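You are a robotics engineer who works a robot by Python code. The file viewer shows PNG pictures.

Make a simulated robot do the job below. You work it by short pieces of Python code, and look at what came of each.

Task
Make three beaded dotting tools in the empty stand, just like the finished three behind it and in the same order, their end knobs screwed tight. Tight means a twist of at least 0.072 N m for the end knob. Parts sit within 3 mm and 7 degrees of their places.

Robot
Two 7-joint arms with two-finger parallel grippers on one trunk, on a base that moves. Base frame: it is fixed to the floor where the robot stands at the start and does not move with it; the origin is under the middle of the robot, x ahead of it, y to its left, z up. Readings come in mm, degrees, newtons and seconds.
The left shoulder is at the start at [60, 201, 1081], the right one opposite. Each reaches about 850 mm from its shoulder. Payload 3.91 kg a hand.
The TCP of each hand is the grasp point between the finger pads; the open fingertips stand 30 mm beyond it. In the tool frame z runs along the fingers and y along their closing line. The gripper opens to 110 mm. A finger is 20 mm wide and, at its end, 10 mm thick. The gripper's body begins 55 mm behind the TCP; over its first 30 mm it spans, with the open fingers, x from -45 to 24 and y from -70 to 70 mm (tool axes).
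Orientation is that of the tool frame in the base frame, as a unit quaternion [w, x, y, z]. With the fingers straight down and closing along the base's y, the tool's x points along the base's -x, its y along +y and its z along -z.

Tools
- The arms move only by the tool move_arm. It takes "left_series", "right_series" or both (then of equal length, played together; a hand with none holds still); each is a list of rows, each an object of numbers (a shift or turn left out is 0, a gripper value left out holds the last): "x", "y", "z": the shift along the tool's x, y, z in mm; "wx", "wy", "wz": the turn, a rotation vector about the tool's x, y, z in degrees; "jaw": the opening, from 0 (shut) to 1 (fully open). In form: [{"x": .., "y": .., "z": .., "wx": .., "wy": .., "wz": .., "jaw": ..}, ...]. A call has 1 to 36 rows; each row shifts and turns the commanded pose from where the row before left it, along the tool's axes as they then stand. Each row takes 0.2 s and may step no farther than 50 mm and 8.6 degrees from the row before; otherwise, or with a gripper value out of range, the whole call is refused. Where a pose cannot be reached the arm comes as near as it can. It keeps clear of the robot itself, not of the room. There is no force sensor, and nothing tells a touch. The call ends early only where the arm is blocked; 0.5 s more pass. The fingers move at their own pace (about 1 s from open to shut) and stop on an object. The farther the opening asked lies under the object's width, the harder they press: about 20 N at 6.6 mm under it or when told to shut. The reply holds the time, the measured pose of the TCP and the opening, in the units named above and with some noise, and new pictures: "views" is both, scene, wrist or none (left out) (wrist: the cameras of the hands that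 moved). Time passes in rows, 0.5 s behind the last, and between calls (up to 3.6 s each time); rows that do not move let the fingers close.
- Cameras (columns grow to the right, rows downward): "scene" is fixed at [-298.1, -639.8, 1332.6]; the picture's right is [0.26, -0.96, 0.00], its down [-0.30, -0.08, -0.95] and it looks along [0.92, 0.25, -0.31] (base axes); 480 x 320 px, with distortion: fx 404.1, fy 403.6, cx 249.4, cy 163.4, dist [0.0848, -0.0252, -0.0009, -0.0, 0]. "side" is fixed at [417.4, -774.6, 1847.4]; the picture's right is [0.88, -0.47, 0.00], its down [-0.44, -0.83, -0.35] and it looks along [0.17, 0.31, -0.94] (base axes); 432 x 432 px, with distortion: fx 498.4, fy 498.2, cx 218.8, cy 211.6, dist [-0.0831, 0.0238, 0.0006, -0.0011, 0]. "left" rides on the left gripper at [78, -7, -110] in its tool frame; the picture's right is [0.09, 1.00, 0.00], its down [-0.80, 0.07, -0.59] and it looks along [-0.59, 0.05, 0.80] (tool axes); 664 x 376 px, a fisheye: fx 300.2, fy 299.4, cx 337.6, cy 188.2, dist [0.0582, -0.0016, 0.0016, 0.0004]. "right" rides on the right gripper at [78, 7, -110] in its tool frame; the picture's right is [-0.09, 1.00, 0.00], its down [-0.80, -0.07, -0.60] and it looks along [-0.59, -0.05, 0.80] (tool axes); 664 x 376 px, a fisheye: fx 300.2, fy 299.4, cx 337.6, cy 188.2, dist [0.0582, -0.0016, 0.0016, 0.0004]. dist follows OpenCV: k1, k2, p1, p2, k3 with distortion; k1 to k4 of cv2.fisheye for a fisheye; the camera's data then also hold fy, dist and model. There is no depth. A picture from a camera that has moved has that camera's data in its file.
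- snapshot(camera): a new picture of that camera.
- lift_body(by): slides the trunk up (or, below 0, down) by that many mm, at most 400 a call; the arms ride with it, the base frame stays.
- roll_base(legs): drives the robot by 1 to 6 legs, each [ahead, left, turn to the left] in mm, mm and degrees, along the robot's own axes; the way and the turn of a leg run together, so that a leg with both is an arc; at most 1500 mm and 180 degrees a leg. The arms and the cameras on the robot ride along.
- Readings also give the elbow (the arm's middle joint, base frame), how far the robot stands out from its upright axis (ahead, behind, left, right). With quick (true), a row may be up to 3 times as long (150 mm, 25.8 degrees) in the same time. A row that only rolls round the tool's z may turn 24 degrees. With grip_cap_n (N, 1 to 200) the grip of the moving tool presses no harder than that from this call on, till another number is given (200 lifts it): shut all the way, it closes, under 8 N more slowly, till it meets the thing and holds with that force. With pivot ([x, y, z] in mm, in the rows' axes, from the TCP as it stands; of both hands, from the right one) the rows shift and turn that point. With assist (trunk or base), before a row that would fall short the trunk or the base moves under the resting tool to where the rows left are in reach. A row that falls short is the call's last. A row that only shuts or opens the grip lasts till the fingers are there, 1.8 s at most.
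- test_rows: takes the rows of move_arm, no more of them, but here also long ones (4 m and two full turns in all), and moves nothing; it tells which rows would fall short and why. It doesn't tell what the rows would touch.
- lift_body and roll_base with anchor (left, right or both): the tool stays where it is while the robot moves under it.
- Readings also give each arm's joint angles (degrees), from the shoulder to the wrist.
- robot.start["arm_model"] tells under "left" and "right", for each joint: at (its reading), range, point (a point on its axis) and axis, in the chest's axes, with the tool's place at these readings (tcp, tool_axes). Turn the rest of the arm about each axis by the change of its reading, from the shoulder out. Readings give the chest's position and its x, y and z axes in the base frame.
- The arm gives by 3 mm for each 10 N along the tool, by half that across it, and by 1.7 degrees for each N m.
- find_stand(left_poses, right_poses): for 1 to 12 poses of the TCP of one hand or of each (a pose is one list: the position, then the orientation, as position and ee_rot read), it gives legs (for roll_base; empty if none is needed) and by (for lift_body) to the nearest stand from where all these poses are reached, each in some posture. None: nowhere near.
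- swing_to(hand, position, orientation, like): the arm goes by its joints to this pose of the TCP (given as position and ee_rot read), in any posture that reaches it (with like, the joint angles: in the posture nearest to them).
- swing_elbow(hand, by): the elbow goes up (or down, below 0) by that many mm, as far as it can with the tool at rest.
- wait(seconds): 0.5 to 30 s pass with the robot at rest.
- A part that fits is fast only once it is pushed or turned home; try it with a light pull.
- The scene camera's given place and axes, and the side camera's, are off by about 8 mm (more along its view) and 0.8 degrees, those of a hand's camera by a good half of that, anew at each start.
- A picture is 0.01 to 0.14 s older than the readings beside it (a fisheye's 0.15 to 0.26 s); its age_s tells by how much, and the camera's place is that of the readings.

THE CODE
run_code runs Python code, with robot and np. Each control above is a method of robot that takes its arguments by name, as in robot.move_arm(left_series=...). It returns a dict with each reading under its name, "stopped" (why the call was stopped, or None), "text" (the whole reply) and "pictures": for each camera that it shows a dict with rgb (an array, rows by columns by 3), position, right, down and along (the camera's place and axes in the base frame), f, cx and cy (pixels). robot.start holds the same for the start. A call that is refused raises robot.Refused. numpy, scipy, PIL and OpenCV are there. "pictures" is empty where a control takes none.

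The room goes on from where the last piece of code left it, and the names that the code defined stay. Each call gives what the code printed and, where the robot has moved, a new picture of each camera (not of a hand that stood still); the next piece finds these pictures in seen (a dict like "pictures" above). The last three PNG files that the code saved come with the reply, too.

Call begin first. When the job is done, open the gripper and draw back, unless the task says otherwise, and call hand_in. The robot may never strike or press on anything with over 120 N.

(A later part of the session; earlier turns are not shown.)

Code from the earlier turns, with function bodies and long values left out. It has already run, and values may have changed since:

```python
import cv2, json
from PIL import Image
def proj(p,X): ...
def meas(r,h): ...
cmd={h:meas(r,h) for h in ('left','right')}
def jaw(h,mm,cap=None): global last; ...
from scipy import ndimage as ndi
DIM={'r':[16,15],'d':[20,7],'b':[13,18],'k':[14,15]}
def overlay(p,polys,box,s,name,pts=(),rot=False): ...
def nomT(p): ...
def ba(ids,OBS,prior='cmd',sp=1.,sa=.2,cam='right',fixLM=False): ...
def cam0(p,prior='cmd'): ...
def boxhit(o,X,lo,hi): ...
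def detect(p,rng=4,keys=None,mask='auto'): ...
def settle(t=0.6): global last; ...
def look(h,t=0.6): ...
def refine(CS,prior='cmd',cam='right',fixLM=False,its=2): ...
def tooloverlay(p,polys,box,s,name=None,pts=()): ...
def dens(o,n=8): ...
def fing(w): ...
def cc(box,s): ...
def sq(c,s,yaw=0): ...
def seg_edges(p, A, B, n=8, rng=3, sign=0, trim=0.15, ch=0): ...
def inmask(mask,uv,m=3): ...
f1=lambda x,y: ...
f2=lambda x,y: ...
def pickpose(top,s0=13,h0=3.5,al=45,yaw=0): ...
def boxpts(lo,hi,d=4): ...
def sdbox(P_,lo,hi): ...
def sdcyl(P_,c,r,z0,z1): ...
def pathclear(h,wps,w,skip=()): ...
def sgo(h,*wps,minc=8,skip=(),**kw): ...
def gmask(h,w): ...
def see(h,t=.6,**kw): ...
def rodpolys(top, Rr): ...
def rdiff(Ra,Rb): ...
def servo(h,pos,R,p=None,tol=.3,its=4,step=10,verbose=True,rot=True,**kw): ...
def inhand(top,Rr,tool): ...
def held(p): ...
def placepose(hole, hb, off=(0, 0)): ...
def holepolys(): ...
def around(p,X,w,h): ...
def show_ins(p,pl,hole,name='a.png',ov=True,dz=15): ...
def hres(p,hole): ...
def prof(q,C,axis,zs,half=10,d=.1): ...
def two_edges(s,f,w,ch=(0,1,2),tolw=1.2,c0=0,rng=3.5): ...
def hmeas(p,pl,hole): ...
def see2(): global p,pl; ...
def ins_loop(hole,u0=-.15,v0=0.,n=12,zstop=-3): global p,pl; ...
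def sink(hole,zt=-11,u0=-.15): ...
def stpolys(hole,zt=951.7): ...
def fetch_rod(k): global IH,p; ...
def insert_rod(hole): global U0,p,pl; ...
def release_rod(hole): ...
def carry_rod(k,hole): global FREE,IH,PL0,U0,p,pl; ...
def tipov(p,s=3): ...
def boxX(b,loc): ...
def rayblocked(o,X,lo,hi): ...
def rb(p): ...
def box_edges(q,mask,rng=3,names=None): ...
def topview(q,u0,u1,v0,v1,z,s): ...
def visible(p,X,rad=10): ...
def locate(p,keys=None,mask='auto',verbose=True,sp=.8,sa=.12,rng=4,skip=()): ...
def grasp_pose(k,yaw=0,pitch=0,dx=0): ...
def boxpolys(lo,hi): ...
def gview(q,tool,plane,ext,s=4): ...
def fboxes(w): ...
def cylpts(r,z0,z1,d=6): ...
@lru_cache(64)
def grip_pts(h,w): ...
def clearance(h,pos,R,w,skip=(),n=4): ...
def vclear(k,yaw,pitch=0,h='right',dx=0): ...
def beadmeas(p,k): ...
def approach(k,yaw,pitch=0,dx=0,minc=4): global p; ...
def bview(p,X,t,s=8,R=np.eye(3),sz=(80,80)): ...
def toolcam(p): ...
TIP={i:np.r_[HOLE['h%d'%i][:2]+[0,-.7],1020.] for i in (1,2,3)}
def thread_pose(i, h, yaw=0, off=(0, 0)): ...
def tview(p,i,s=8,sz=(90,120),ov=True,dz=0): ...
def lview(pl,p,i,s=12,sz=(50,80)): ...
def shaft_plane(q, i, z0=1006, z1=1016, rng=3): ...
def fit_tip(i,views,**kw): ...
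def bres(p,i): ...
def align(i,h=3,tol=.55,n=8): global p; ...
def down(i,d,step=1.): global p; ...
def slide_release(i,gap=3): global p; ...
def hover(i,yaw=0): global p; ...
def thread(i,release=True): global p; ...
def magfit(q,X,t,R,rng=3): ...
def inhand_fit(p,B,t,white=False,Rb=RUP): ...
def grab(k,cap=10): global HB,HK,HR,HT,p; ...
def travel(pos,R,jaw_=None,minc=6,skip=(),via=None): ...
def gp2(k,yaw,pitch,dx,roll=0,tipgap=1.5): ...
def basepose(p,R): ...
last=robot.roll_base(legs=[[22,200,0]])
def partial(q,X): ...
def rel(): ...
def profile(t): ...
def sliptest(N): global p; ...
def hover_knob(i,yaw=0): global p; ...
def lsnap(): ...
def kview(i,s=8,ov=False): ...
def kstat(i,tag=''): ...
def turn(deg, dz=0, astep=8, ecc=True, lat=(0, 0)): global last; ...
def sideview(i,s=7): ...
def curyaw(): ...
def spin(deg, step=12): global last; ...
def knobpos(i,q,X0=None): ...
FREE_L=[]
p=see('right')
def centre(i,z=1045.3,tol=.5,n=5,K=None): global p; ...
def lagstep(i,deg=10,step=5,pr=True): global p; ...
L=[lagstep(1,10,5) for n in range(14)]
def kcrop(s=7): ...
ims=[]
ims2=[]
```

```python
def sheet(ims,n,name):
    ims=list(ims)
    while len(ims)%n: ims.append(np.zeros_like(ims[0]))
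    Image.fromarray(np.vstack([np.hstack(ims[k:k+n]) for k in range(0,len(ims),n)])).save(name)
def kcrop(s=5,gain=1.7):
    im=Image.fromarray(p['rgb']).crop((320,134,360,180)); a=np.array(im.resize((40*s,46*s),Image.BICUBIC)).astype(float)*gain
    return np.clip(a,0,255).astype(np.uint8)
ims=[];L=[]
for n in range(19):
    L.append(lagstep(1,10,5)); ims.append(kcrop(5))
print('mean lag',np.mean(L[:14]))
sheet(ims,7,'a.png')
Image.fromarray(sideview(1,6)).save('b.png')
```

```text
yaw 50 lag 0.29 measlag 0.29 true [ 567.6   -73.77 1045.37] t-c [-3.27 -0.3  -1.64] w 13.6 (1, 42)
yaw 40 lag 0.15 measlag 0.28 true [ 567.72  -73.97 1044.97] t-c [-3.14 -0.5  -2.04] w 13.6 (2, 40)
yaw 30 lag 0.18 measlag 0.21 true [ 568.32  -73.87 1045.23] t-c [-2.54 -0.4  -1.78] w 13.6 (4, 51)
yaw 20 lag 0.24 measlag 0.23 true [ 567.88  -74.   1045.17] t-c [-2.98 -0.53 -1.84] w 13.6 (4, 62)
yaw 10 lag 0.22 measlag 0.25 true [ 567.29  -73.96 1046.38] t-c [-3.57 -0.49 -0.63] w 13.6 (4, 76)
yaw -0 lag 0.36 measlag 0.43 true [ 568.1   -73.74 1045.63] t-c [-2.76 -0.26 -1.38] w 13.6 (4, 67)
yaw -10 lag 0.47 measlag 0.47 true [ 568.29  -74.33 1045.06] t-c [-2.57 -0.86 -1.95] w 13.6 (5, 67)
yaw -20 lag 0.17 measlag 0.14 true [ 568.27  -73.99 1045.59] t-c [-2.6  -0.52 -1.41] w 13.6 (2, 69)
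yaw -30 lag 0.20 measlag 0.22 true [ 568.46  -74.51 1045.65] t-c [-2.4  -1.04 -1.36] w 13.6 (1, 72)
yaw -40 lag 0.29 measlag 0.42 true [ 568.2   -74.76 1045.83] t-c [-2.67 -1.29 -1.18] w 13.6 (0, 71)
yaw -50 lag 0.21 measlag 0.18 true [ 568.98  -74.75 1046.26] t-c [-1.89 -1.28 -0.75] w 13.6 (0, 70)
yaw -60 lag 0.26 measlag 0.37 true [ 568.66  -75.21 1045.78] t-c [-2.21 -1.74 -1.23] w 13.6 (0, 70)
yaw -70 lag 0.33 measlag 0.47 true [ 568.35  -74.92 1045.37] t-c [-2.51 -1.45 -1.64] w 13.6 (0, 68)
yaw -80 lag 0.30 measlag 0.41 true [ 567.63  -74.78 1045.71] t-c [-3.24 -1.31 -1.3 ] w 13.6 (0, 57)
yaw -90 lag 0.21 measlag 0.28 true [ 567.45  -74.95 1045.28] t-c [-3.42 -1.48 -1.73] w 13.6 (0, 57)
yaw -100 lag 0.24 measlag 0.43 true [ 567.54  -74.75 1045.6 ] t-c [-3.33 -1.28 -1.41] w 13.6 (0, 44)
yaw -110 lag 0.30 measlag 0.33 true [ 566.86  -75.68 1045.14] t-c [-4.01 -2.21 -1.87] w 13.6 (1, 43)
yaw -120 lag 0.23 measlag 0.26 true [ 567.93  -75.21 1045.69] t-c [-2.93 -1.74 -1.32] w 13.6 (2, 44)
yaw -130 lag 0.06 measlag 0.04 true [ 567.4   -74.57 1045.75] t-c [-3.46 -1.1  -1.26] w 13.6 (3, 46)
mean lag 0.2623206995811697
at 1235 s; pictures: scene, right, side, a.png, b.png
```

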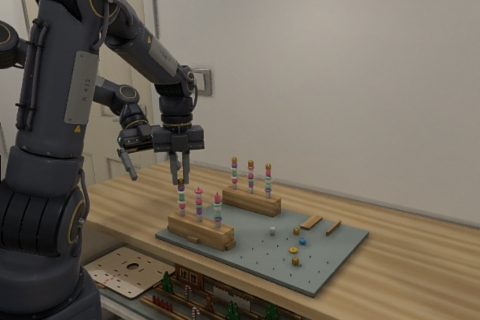

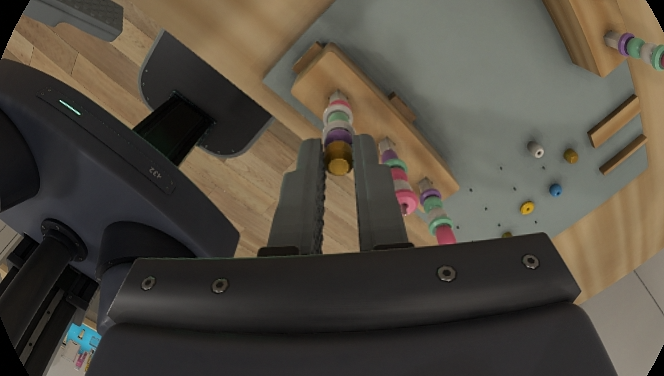

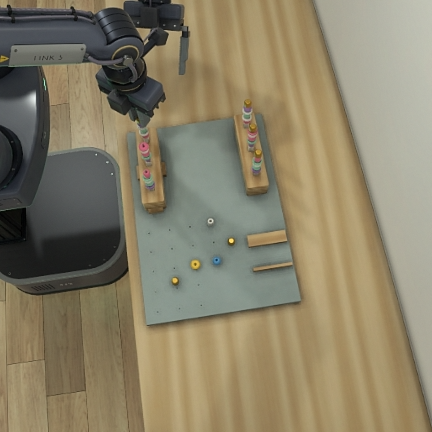

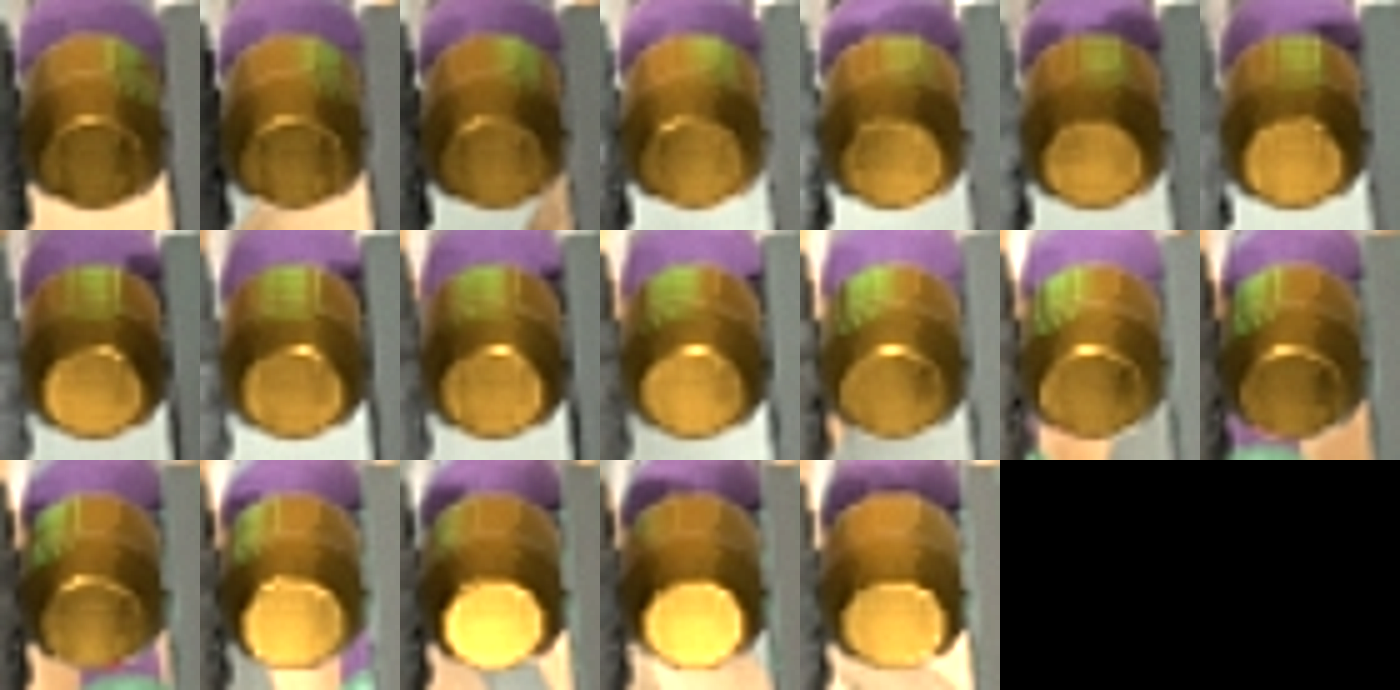

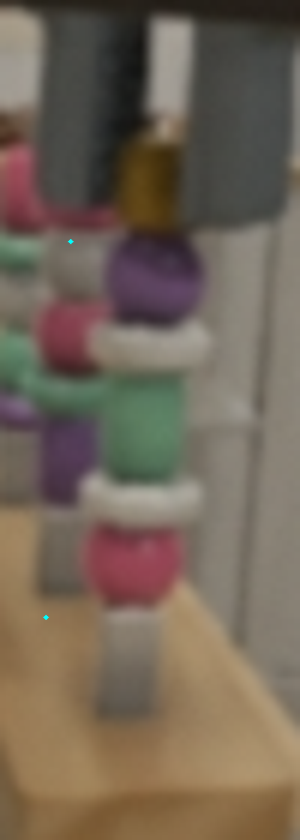

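```python
jaw('right',26)
spin(-270,15)
centre(1,tol=.7,n=3); print(knobpos(1,p)[0])
s0=sideview(1,6)
print(jaw('right',0,cap=200))
ims=[];L3=[]
for n in range(27):
    L3.append(lagstep(1,10,5,False)); ims.append(kcrop(4))
print('w',last['right_width'],p['tool'][0])
s1=sideview(1,6)
jaw('right',26)
spin(-270,15)
F3=[lagstep(1,10,5,False) for n in range(27)]
L3=np.array(L3);F3=np.array(F3)
print(np.round(L3,2)); print(np.round(F3,2)); d=L3-F3; print('extra lag %.3f +- %.3f -> %.3f Nm'%(d.mean(),d.std()/27**.5,d.mean()/1.7))
sheet(ims,9,'a.png')
Image.fromarray(np.hstack([s0,s1,sideview(1,6)])).save('b.png')
```

```text
knob [568.45 -73.42] rms 0.39 res [-0.38  0.81  1.12] (0, 18) yaw 139.9
  knob [568.57 -73.75] rms 0.39 res [ 0.04 -0.13  0.16] (0, 20) yaw 139.9
[ 568.57  -73.75 1021.9 ]
13.8
w 13.8 [ 567.68  -75.7  1044.85]
[-0.01  0.22  0.3   0.22  0.18  0.13  0.13  0.26  0.2   0.26  0.24  0.01  0.15  0.28  0.34  0.4  -0.01  0.16  0.13  0.32 -0.11  0.4   0.26  0.18  0.25  0.28
  0.24]
[0.16 0.16 0.32 0.28 0.21 0.01 0.25 0.3  0.34 0.01 0.23 0.16 0.15 0.13 0.19 0.12 0.14 0.34 0.25 0.26 0.24 0.34 0.06 0.05 0.06 0.13 0.2 ]
extra lag 0.013 +- 0.029 -> 0.008 Nm
at 1321 s; pictures: scene, right, side, a.png, b.png
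```

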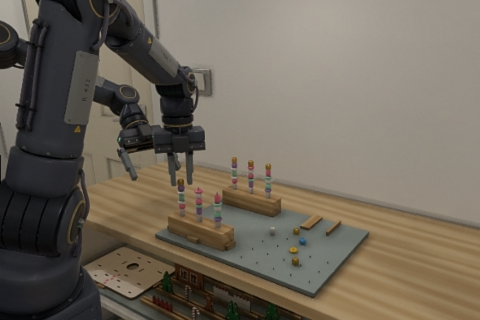

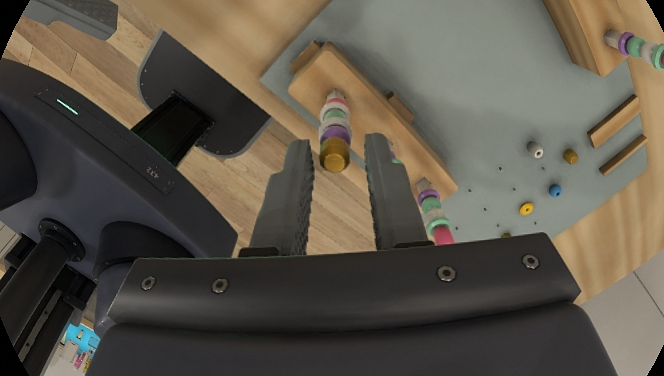

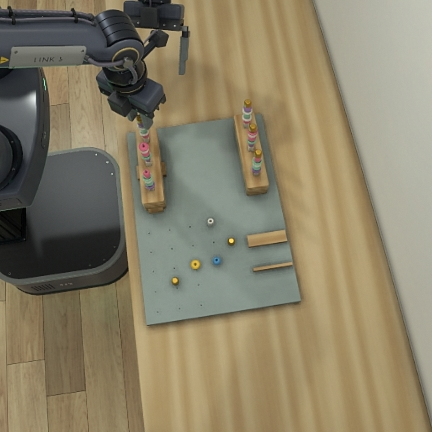

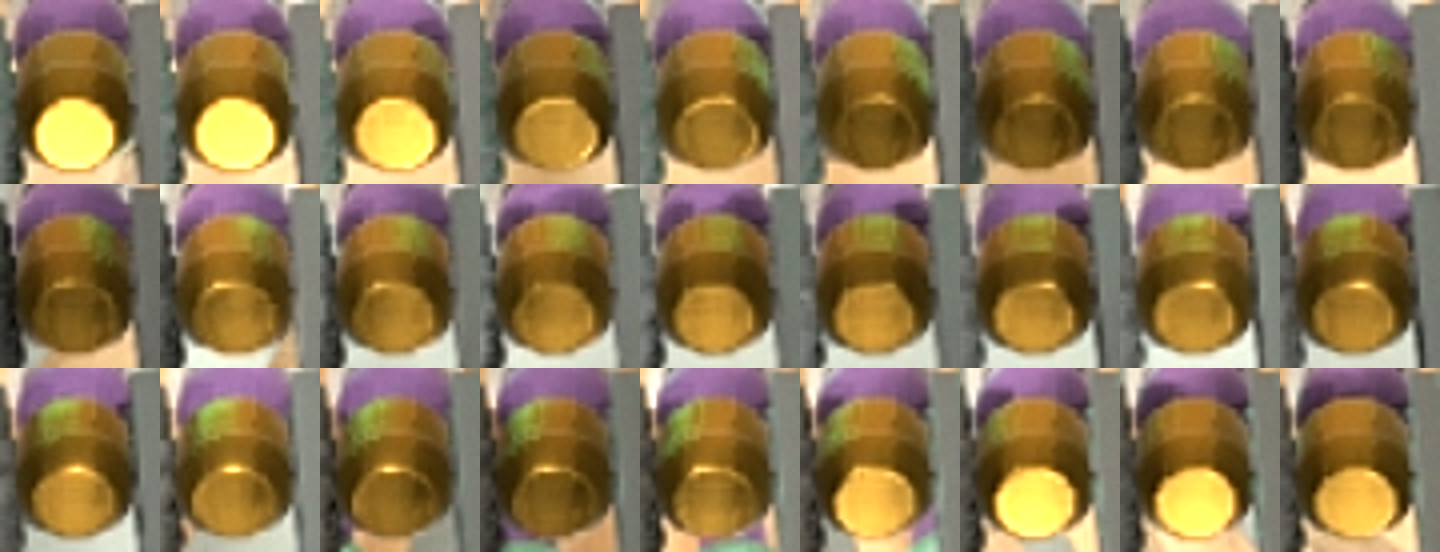

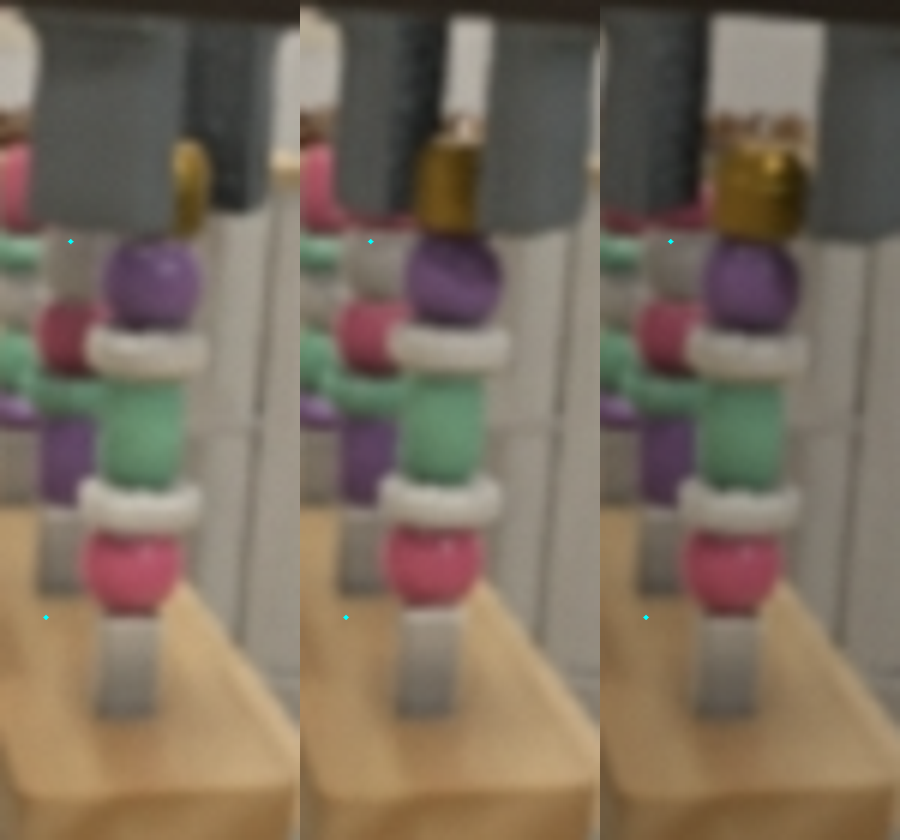

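```python
print(DIM['k'])
def band(q,X,zs=np.arange(-6,-2.4,.5),r=6.9,ph=np.arange(-65,65.1,.5)):
    # unwrap the knob's side, angle measured in the tool frame from the camera side
    ex=q['tool'][1][:,0]; a0=np.arctan2(ex[1],ex[0]); out=[]
    for z in zs:
        a=a0+np.radians(ph); P=X+np.c_[r*np.cos(a),r*np.sin(a),np.full(len(a),z)]
        uv=np.array([proj(q,x) for x in P]).reshape(-1,2).astype(np.float32)
        out.append(cv2.remap(q['rgb'].astype(np.float32),uv[None,:,0],uv[None,:,1],cv2.INTER_CUBIC)[0])
    return np.array(out)
spin(-190,15)
centre(1,tol=.7,n=3)
X=knobpos(1,p)[0]; b=band(p,X,np.arange(-8,7,.12))
Image.fromarray(np.clip(b*1.7,0,255).astype(np.uint8)).resize((261*4,len(b)*4),Image.BICUBIC).save('a.png')
```

```text
[14, 14.2]
  knob [567.74 -73.79] rms 0.32 res [ 0.63 -0.85 -0.48] (0, 41) yaw 59.9
  knob [567.66 -73.59] rms 0.34 res [-0.72  0.3  -0.08] (0, 42) yaw 59.9
  knob [567.68 -73.73] rms 0.40 res [-0.17 -1.2  -0.16] (0, 41) yaw 59.9
at 1327 s; pictures: scene, right, side, a.png
```

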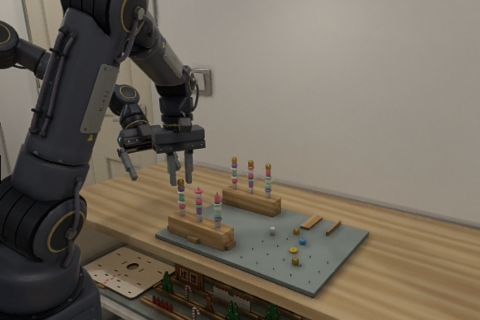

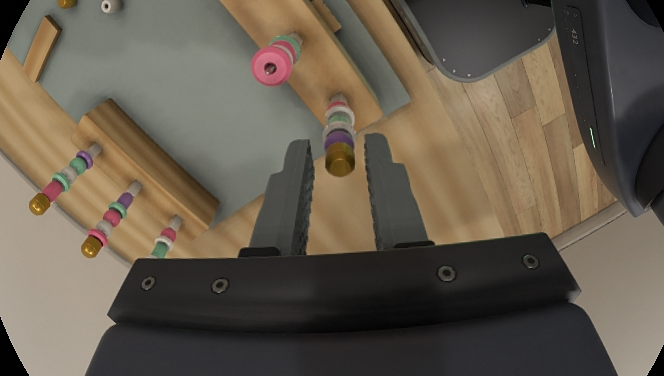

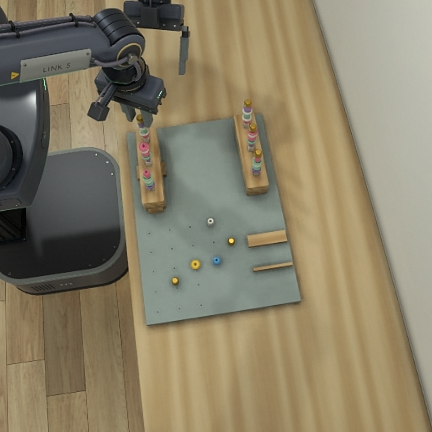

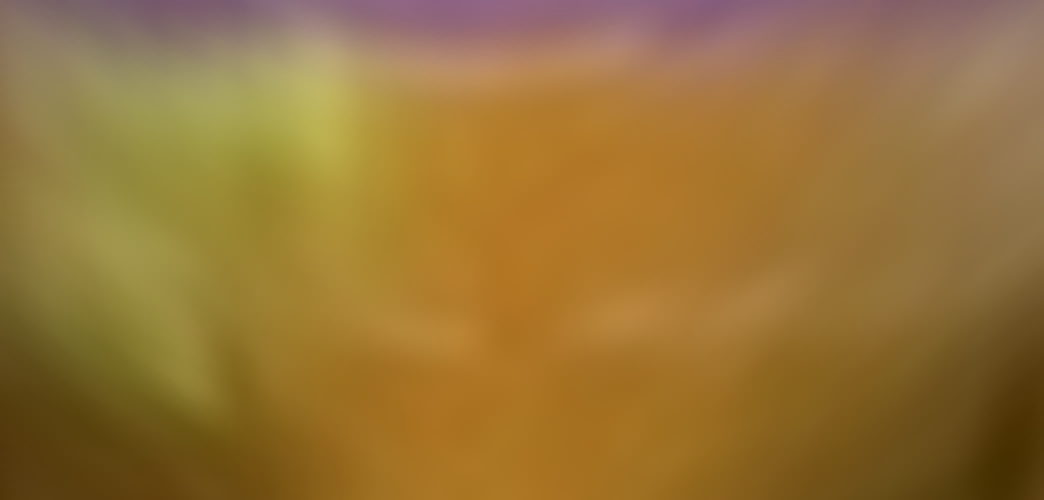

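```python
def track(i,n,st,zs=np.arange(-5.5,-.4,.5)):
    rows=[];L=[]
    for k in range(n):
        L.append(lagstep(i,st,5,False)); X=knobpos(i,p)[0]; rows.append(band(p,X,zs).mean(0))
    return np.array(rows),np.array(L)
def stimg(rows,h=20):
    g=rows.sum(2); hp=g-ndi.gaussian_filter1d(g,14,axis=1,mode='nearest'); hp=np.clip(128+hp*7,0,255)
    a=np.hstack([np.clip(rows*1.7,0,255),np.repeat(hp[:,:,None],3,2)]).astype(np.uint8)
    return np.repeat(np.repeat(a,h,0),2,1)
print(jaw('right',0,cap=200))
G1,Lg=track(1,30,3)
jaw('right',26); spin(-90,15)
G0,Lf=track(1,30,3)
print(np.round(Lg,2),Lg.mean()); print(np.round(Lf,2),Lf.mean())
Image.fromarray(np.vstack([stimg(G1,14),np.zeros((10,261*4,3),np.uint8),stimg(G0,14)])).save('a.png')
```

```text
13.7
[0.17 0.4  0.4  0.43 0.4  0.35 0.39 0.4  0.16 0.11 0.2  0.17 0.13 0.3  0.34 0.34 0.37 0.4  0.07 0.21 0.26 0.3  0.31 0.34 0.36 0.33 0.39 0.4  0.43 0.42] 0.30880014045394844
[0.21 0.35 0.38 0.38 0.31 0.31 0.32 0.31 0.32 0.32 0.33 0.31 0.33 0.34 0.34 0.34 0.34 0.33 0.4  0.41 0.42 0.43 0.43 0.44 0.44 0.43 0.06 0.22 0.3  0.33] 0.34000708448653577
at 1399 s; pictures: scene, right, side, a.png
```

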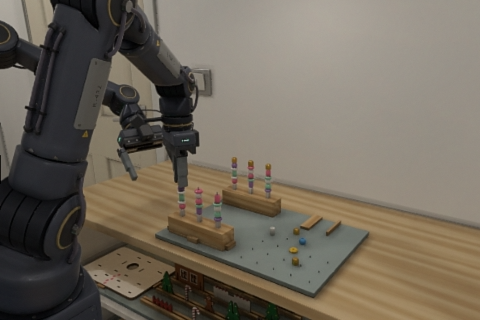

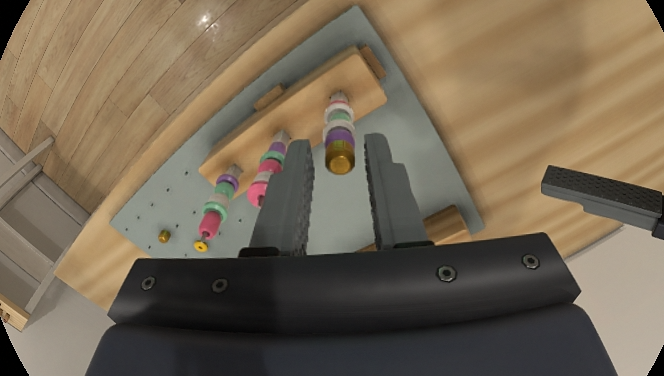

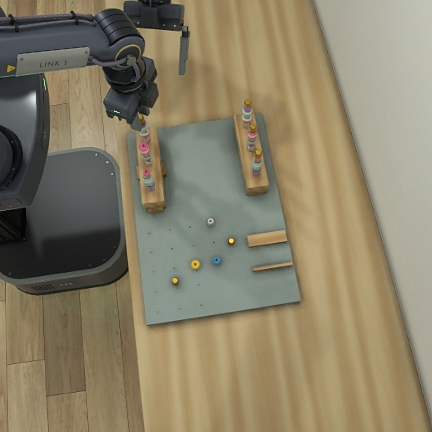

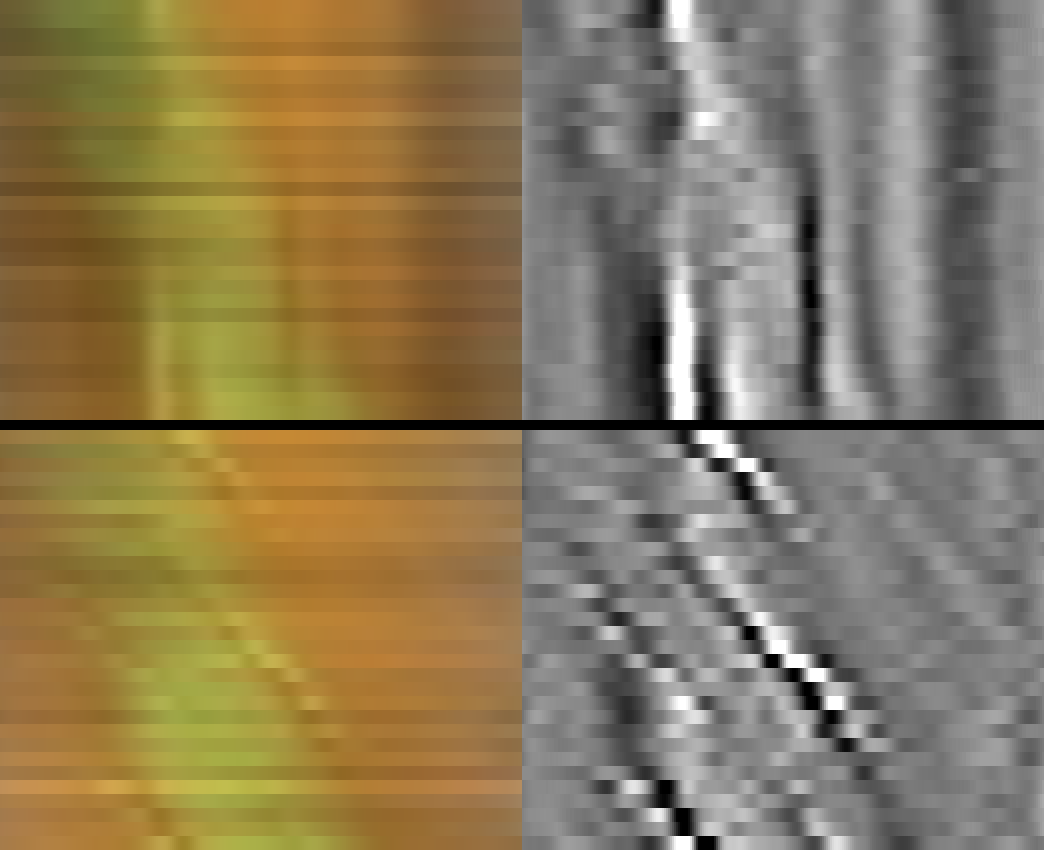

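```python
def lavg(n=6):
    qs=[lsnap() for k in range(n)]; q=dict(qs[0]); q['rgb']=np.clip(np.mean([x['rgb'].astype(float) for x in qs],0)+.5,0,255).astype(np.uint8); return q
def lview(q,i,s=7): return overlay(q,[],around(q,TIP[i]-[0,0,35],50,140),s,None,[],rot=True)
def hview(q,i,s=8): return overlay(q,[],around(q,np.r_[TIP[i][:2],942],36,36),s,None,[],rot=True)
spin(-130,15); centre(1,tol=.8,n=3)
QA=lavg()
print(jaw('right',0,cap=200))
hs=[];rows=[]
for k in range(20):
    lagstep(1,9,4.5,False); X=knobpos(1,p)[0]; rows.append(band(p,X,np.arange(-5.5,-.4,.5)).mean(0))
    if k<10: hs.append(hview(lsnap(),1))
jaw('right',26); settle(.5)
QB=lavg()
sheet(hs,5,'c.png')
Image.fromarray(stimg(np.array(rows),20)).save('a.png')
Image.fromarray(np.hstack([lview(QA,1),lview(QB,1)])).save('b.png')
print(curyaw())
```

```text
knob [568.06 -74.23] rms 0.40 res [-0.19  0.97  0.06] (0, 34) yaw 99.9
  knob [568.04 -74.49] rms 0.50 res [-0.05  0.37 -0.74] (0, 34) yaw 99.9
13.8
-80.05697378479132
at 1432 s; pictures: scene, right, side, c.png, a.png, b.png
```

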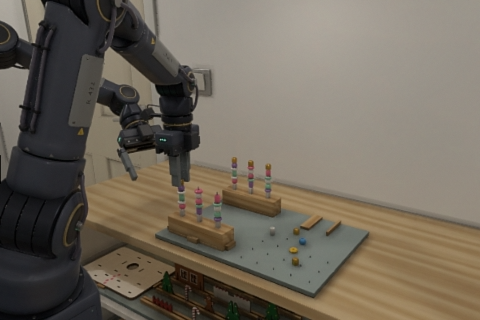

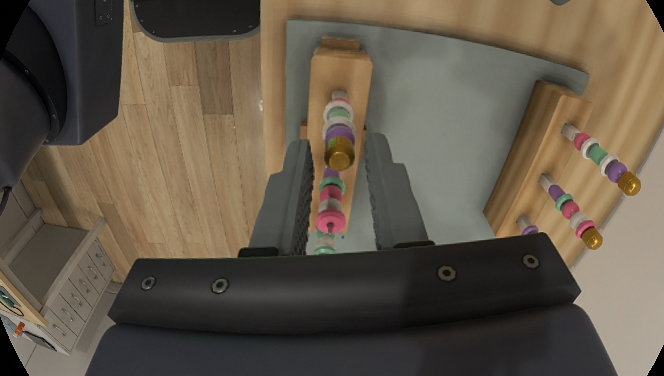

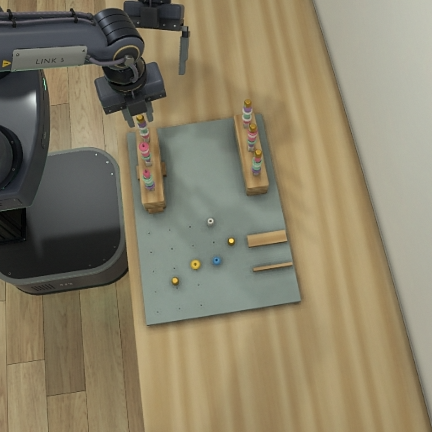

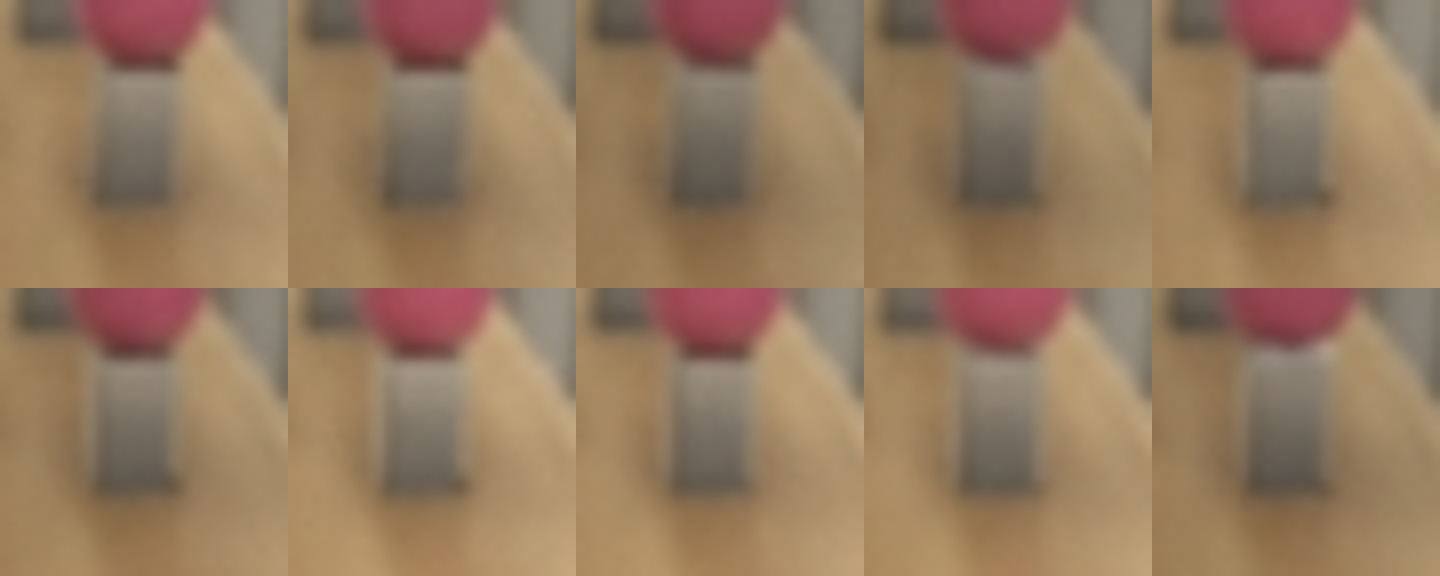

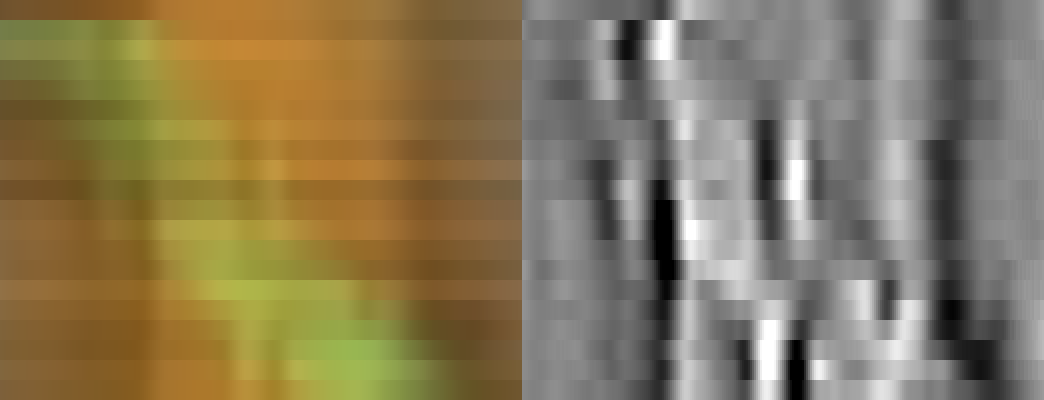

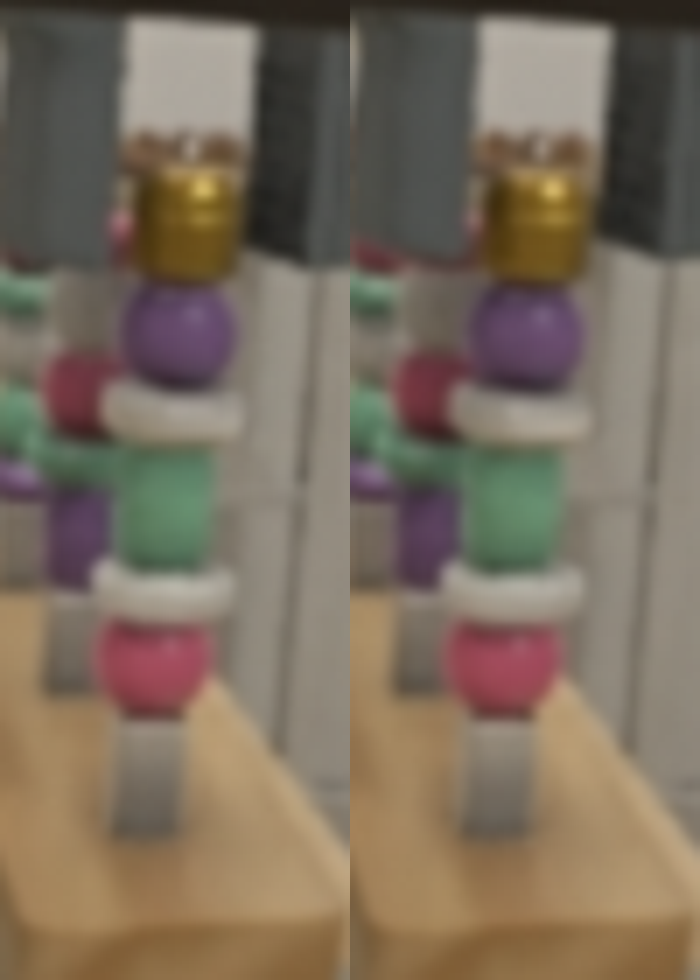

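```python
def stroke(i,y0=140,y1=-130,st=9,z=1045.0,cap=200,pre=0):
    if last['right_width']<20: jaw('right',26)
    spin(curyaw()-y0,15); centre(i,z=z,tol=.8,n=3)
    w0=jaw('right',0,cap=cap)
    if pre: spin(pre,10)
    rows=[];L=[];W=[]
    n=int(round((curyaw()-y1)/st))
    for k in range(n):
        L.append(lagstep(i,st,st/2,False)); X=knobpos(i,p)[0]; rows.append(band(p,X,np.arange(-5.5,-.4,.5)).mean(0)); W.append(last['right_width'])
    print('stroke: w0',w0,'W',min(W),max(W),'lag %.2f'%np.mean(L),np.round(L,2),'end',p['tool'][0])
    return np.array(rows)
R1_=stroke(1)
jaw('right',26); spin(-50,15); QC=lavg()
Image.fromarray(stimg(R1_,20)).save('a.png')
Image.fromarray(np.hstack([lview(QA,1),lview(QB,1),lview(QC,1)])).save('b.png')
```

```text
knob [568.9  -73.74] rms 0.43 res [-0.96 -0.61 -0.19] (0, 20) yaw 140.0
  knob [568.99 -73.55] rms 0.38 res [-0.45 -0.16 -0.61] (0, 20) yaw 140.0
stroke: w0 14.3 W 14.2 14.3 lag 0.19 [ 0.09  0.44  0.04  0.34  0.09  0.41  0.02  0.32  0.29  0.36 -0.07  0.05  0.37  0.37 -0.02  0.41 -0.    0.29  0.07 -0.    0.33  0.35  0.35  0.17  0.09  0.05
 -0.06  0.34  0.07  0.1 ] end [ 569.63  -74.4  1045.65]
at 1481 s; pictures: scene, side, a.png, b.png
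```

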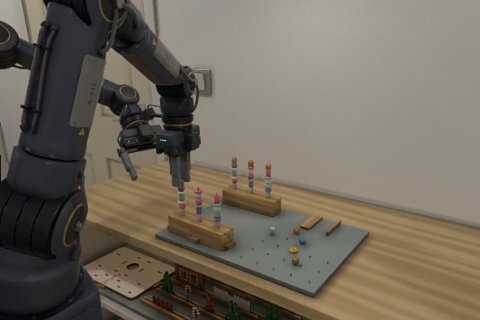

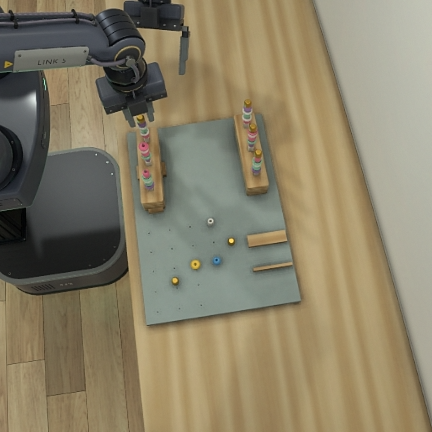

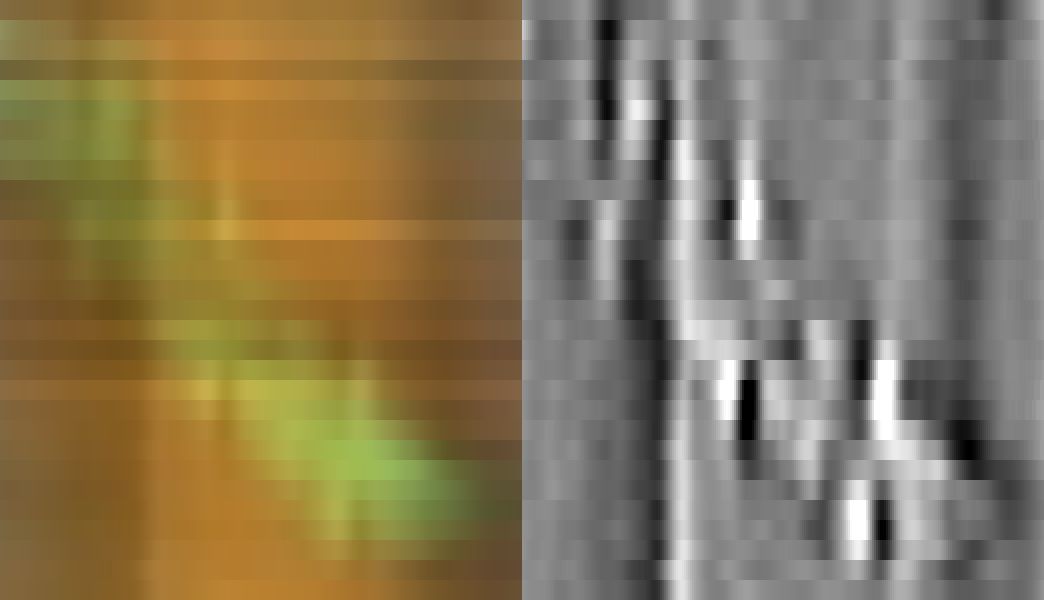

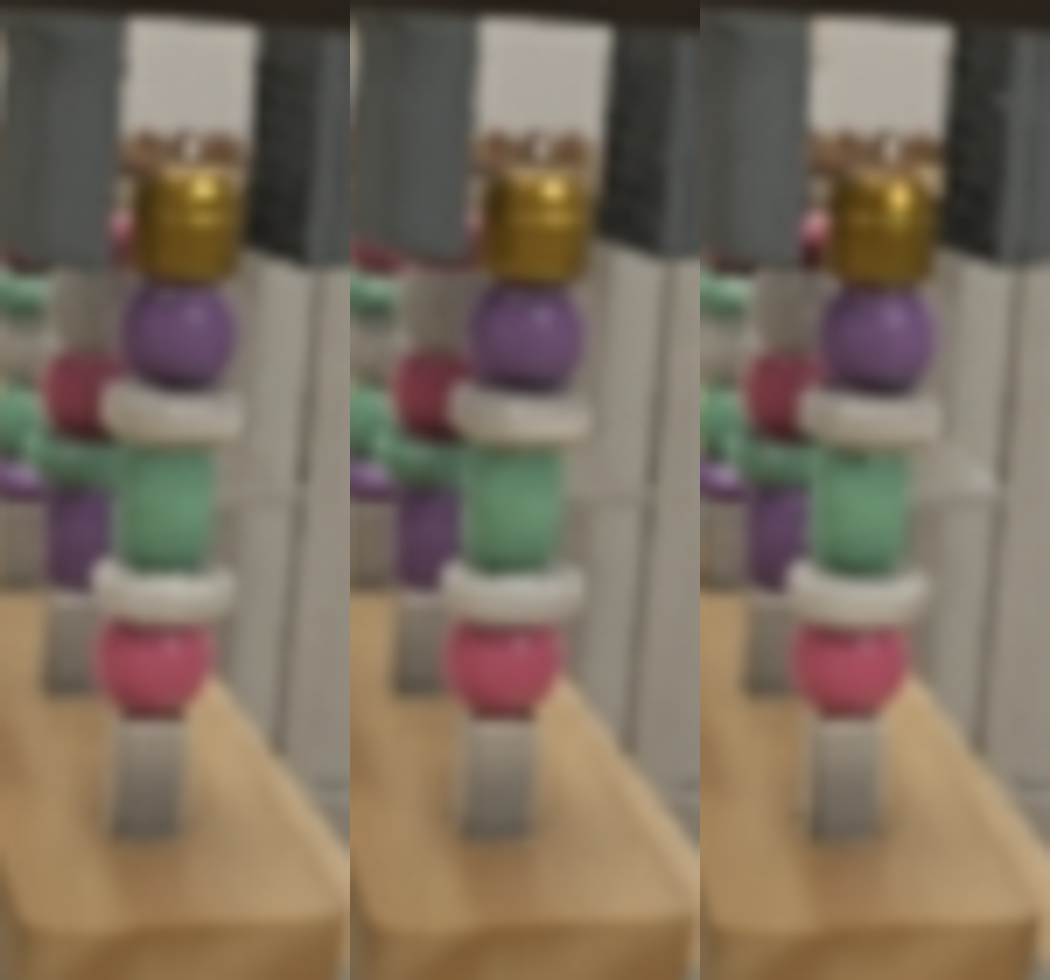

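```python
R2_=stroke(1)
jaw('right',26); spin(-50,15); QD=lavg()
Image.fromarray(stimg(R2_,20)).save('a.png')
Image.fromarray(np.hstack([lview(QA,1),lview(QC,1),lview(QD,1)])).save('b.png')
```

```text
knob [569.53 -73.7 ] rms 0.43 res [-0.71  0.9   0.41] (0, 18) yaw 140.0
  knob [569.65 -73.74] rms 0.35 res [0.65 0.41 1.37] (0, 19) yaw 140.0
  knob [569.56 -73.71] rms 0.40 res [-0.57 -0.07  0.59] (0, 20) yaw 140.0
stroke: w0 14.0 W 13.6 14.1 lag 0.27 [0.11 0.16 0.46 0.31 0.45 0.48 0.17 0.55 0.16 0.21 0.18 0.12 0.05 0.19 0.56 0.15 0.51 0.39 0.38 0.21 0.25 0.56 0.33 0.1  0.14 0.1  0.1  0.16 0.5  0.07] end [ 569.82  -75.47 1043.65]
at 1530 s; pictures: scene, side, a.png, b.png
```

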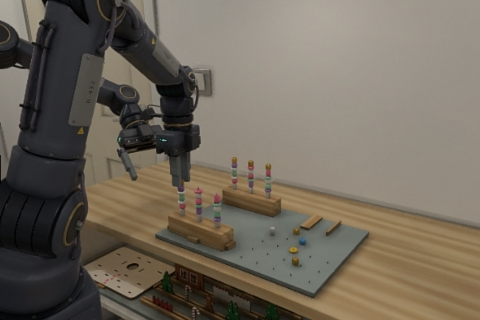

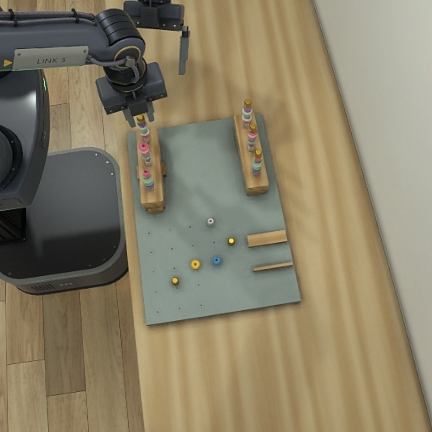

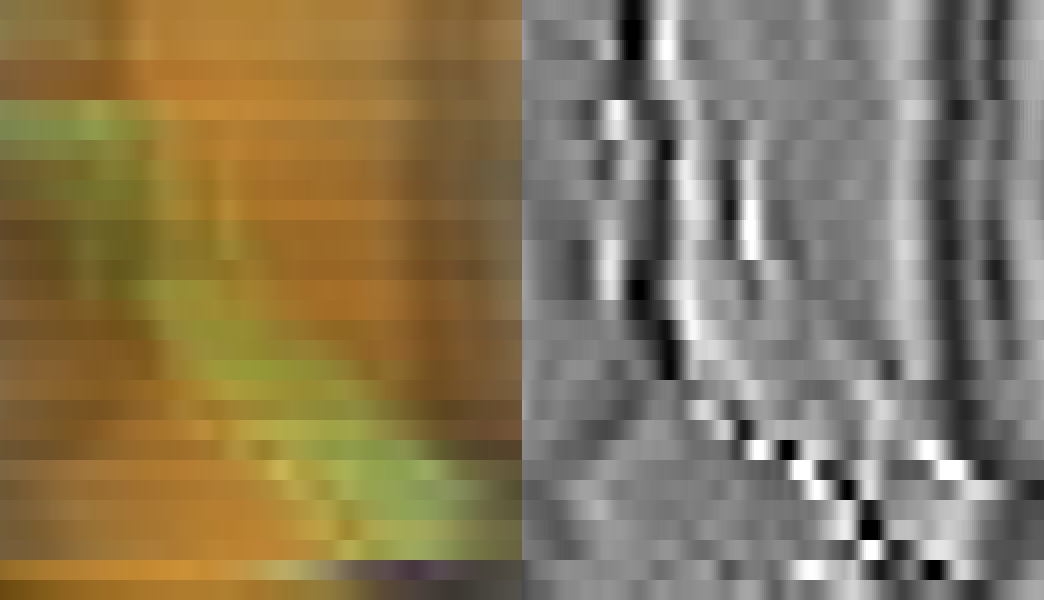

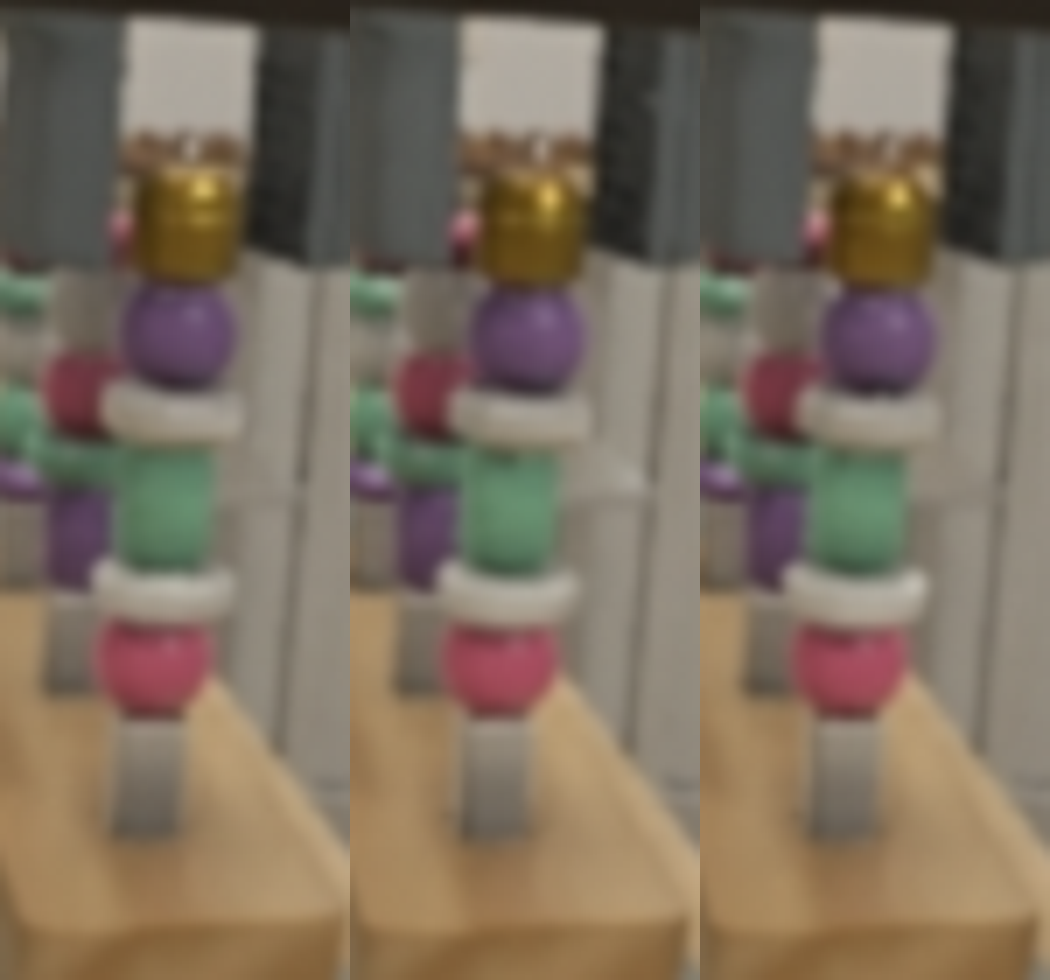

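```python
spin(curyaw()-60,15); centre(1,z=1044.6,tol=.6,n=4)
print(jaw('right',0,cap=200))
rows=[];Lt=[];ims=[]
for k in range(30):
    Lt.append(lagstep(1,3,5,False)); X=knobpos(1,p)[0]; rows.append(band(p,X,np.arange(-5.5,-.4,.5)).mean(0))
    if k%3==2: print(k,'in hand',p['tool'][1].T@(X-p['tool'][0]),'knob',X[:2],last['right_width']); ims.append(kcrop(5))
print(np.round(Lt,2),np.mean(Lt),'free',Lg.mean(),Lf.mean())
Image.fromarray(stimg(np.array(rows),14)).save('a.png'); sheet(ims,5,'c.png')
Image.fromarray(sideview(1,6)).save('b.png')
```

```text
knob [568.11 -73.94] rms 0.35 res [ 1.31 -0.67 -0.65] (0, 41) yaw 60.0
  knob [568.3  -74.05] rms 0.36 res [-0.53 -0.53  0.05] (0, 41) yaw 60.0
14.3
2 in hand [ 0.7  -0.15 21.74] knob [567.35 -73.65] 13.9
5 in hand [ 0.48 -0.13 21.86] knob [568.92 -74.85] 13.6
8 in hand [ 0.27 -0.19 21.71] knob [567.75 -73.88] 13.7
11 in hand [ 0.02 -0.22 22.01] knob [568.31 -74.71] 13.7
14 in hand [ 0.   -0.16 22.21] knob [568.55 -74.31] 14.0
17 in hand [ 0.01 -0.14 22.33] knob [569.23 -73.98] 14.1
20 in hand [-0.08 -0.05 22.52] knob [568.98 -74.32] 14.0
23 in hand [-0.08 -0.02 22.61] knob [568.28 -74.29] 14.0
26 in hand [ 0.27  0.02 22.37] knob [568.22 -73.92] 14.1
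29 in hand [ 0.25  0.02 22.49] knob [568.29 -73.85] 14.4
[0.29 0.35 0.33 0.36 0.39 0.26 0.31 0.36 0.25 0.17 0.44 0.19 0.53 0.24 0.51 0.2  0.34 0.45 0.35 0.43 0.21 0.52 0.58 0.28 0.52 0.17 0.57 0.14 0.52 0.41] 0.35516938544075244 free 0.30880014045394844 0.34000708448653577
at 1570 s; pictures: scene, right, side, a.png, c.png, b.png
```

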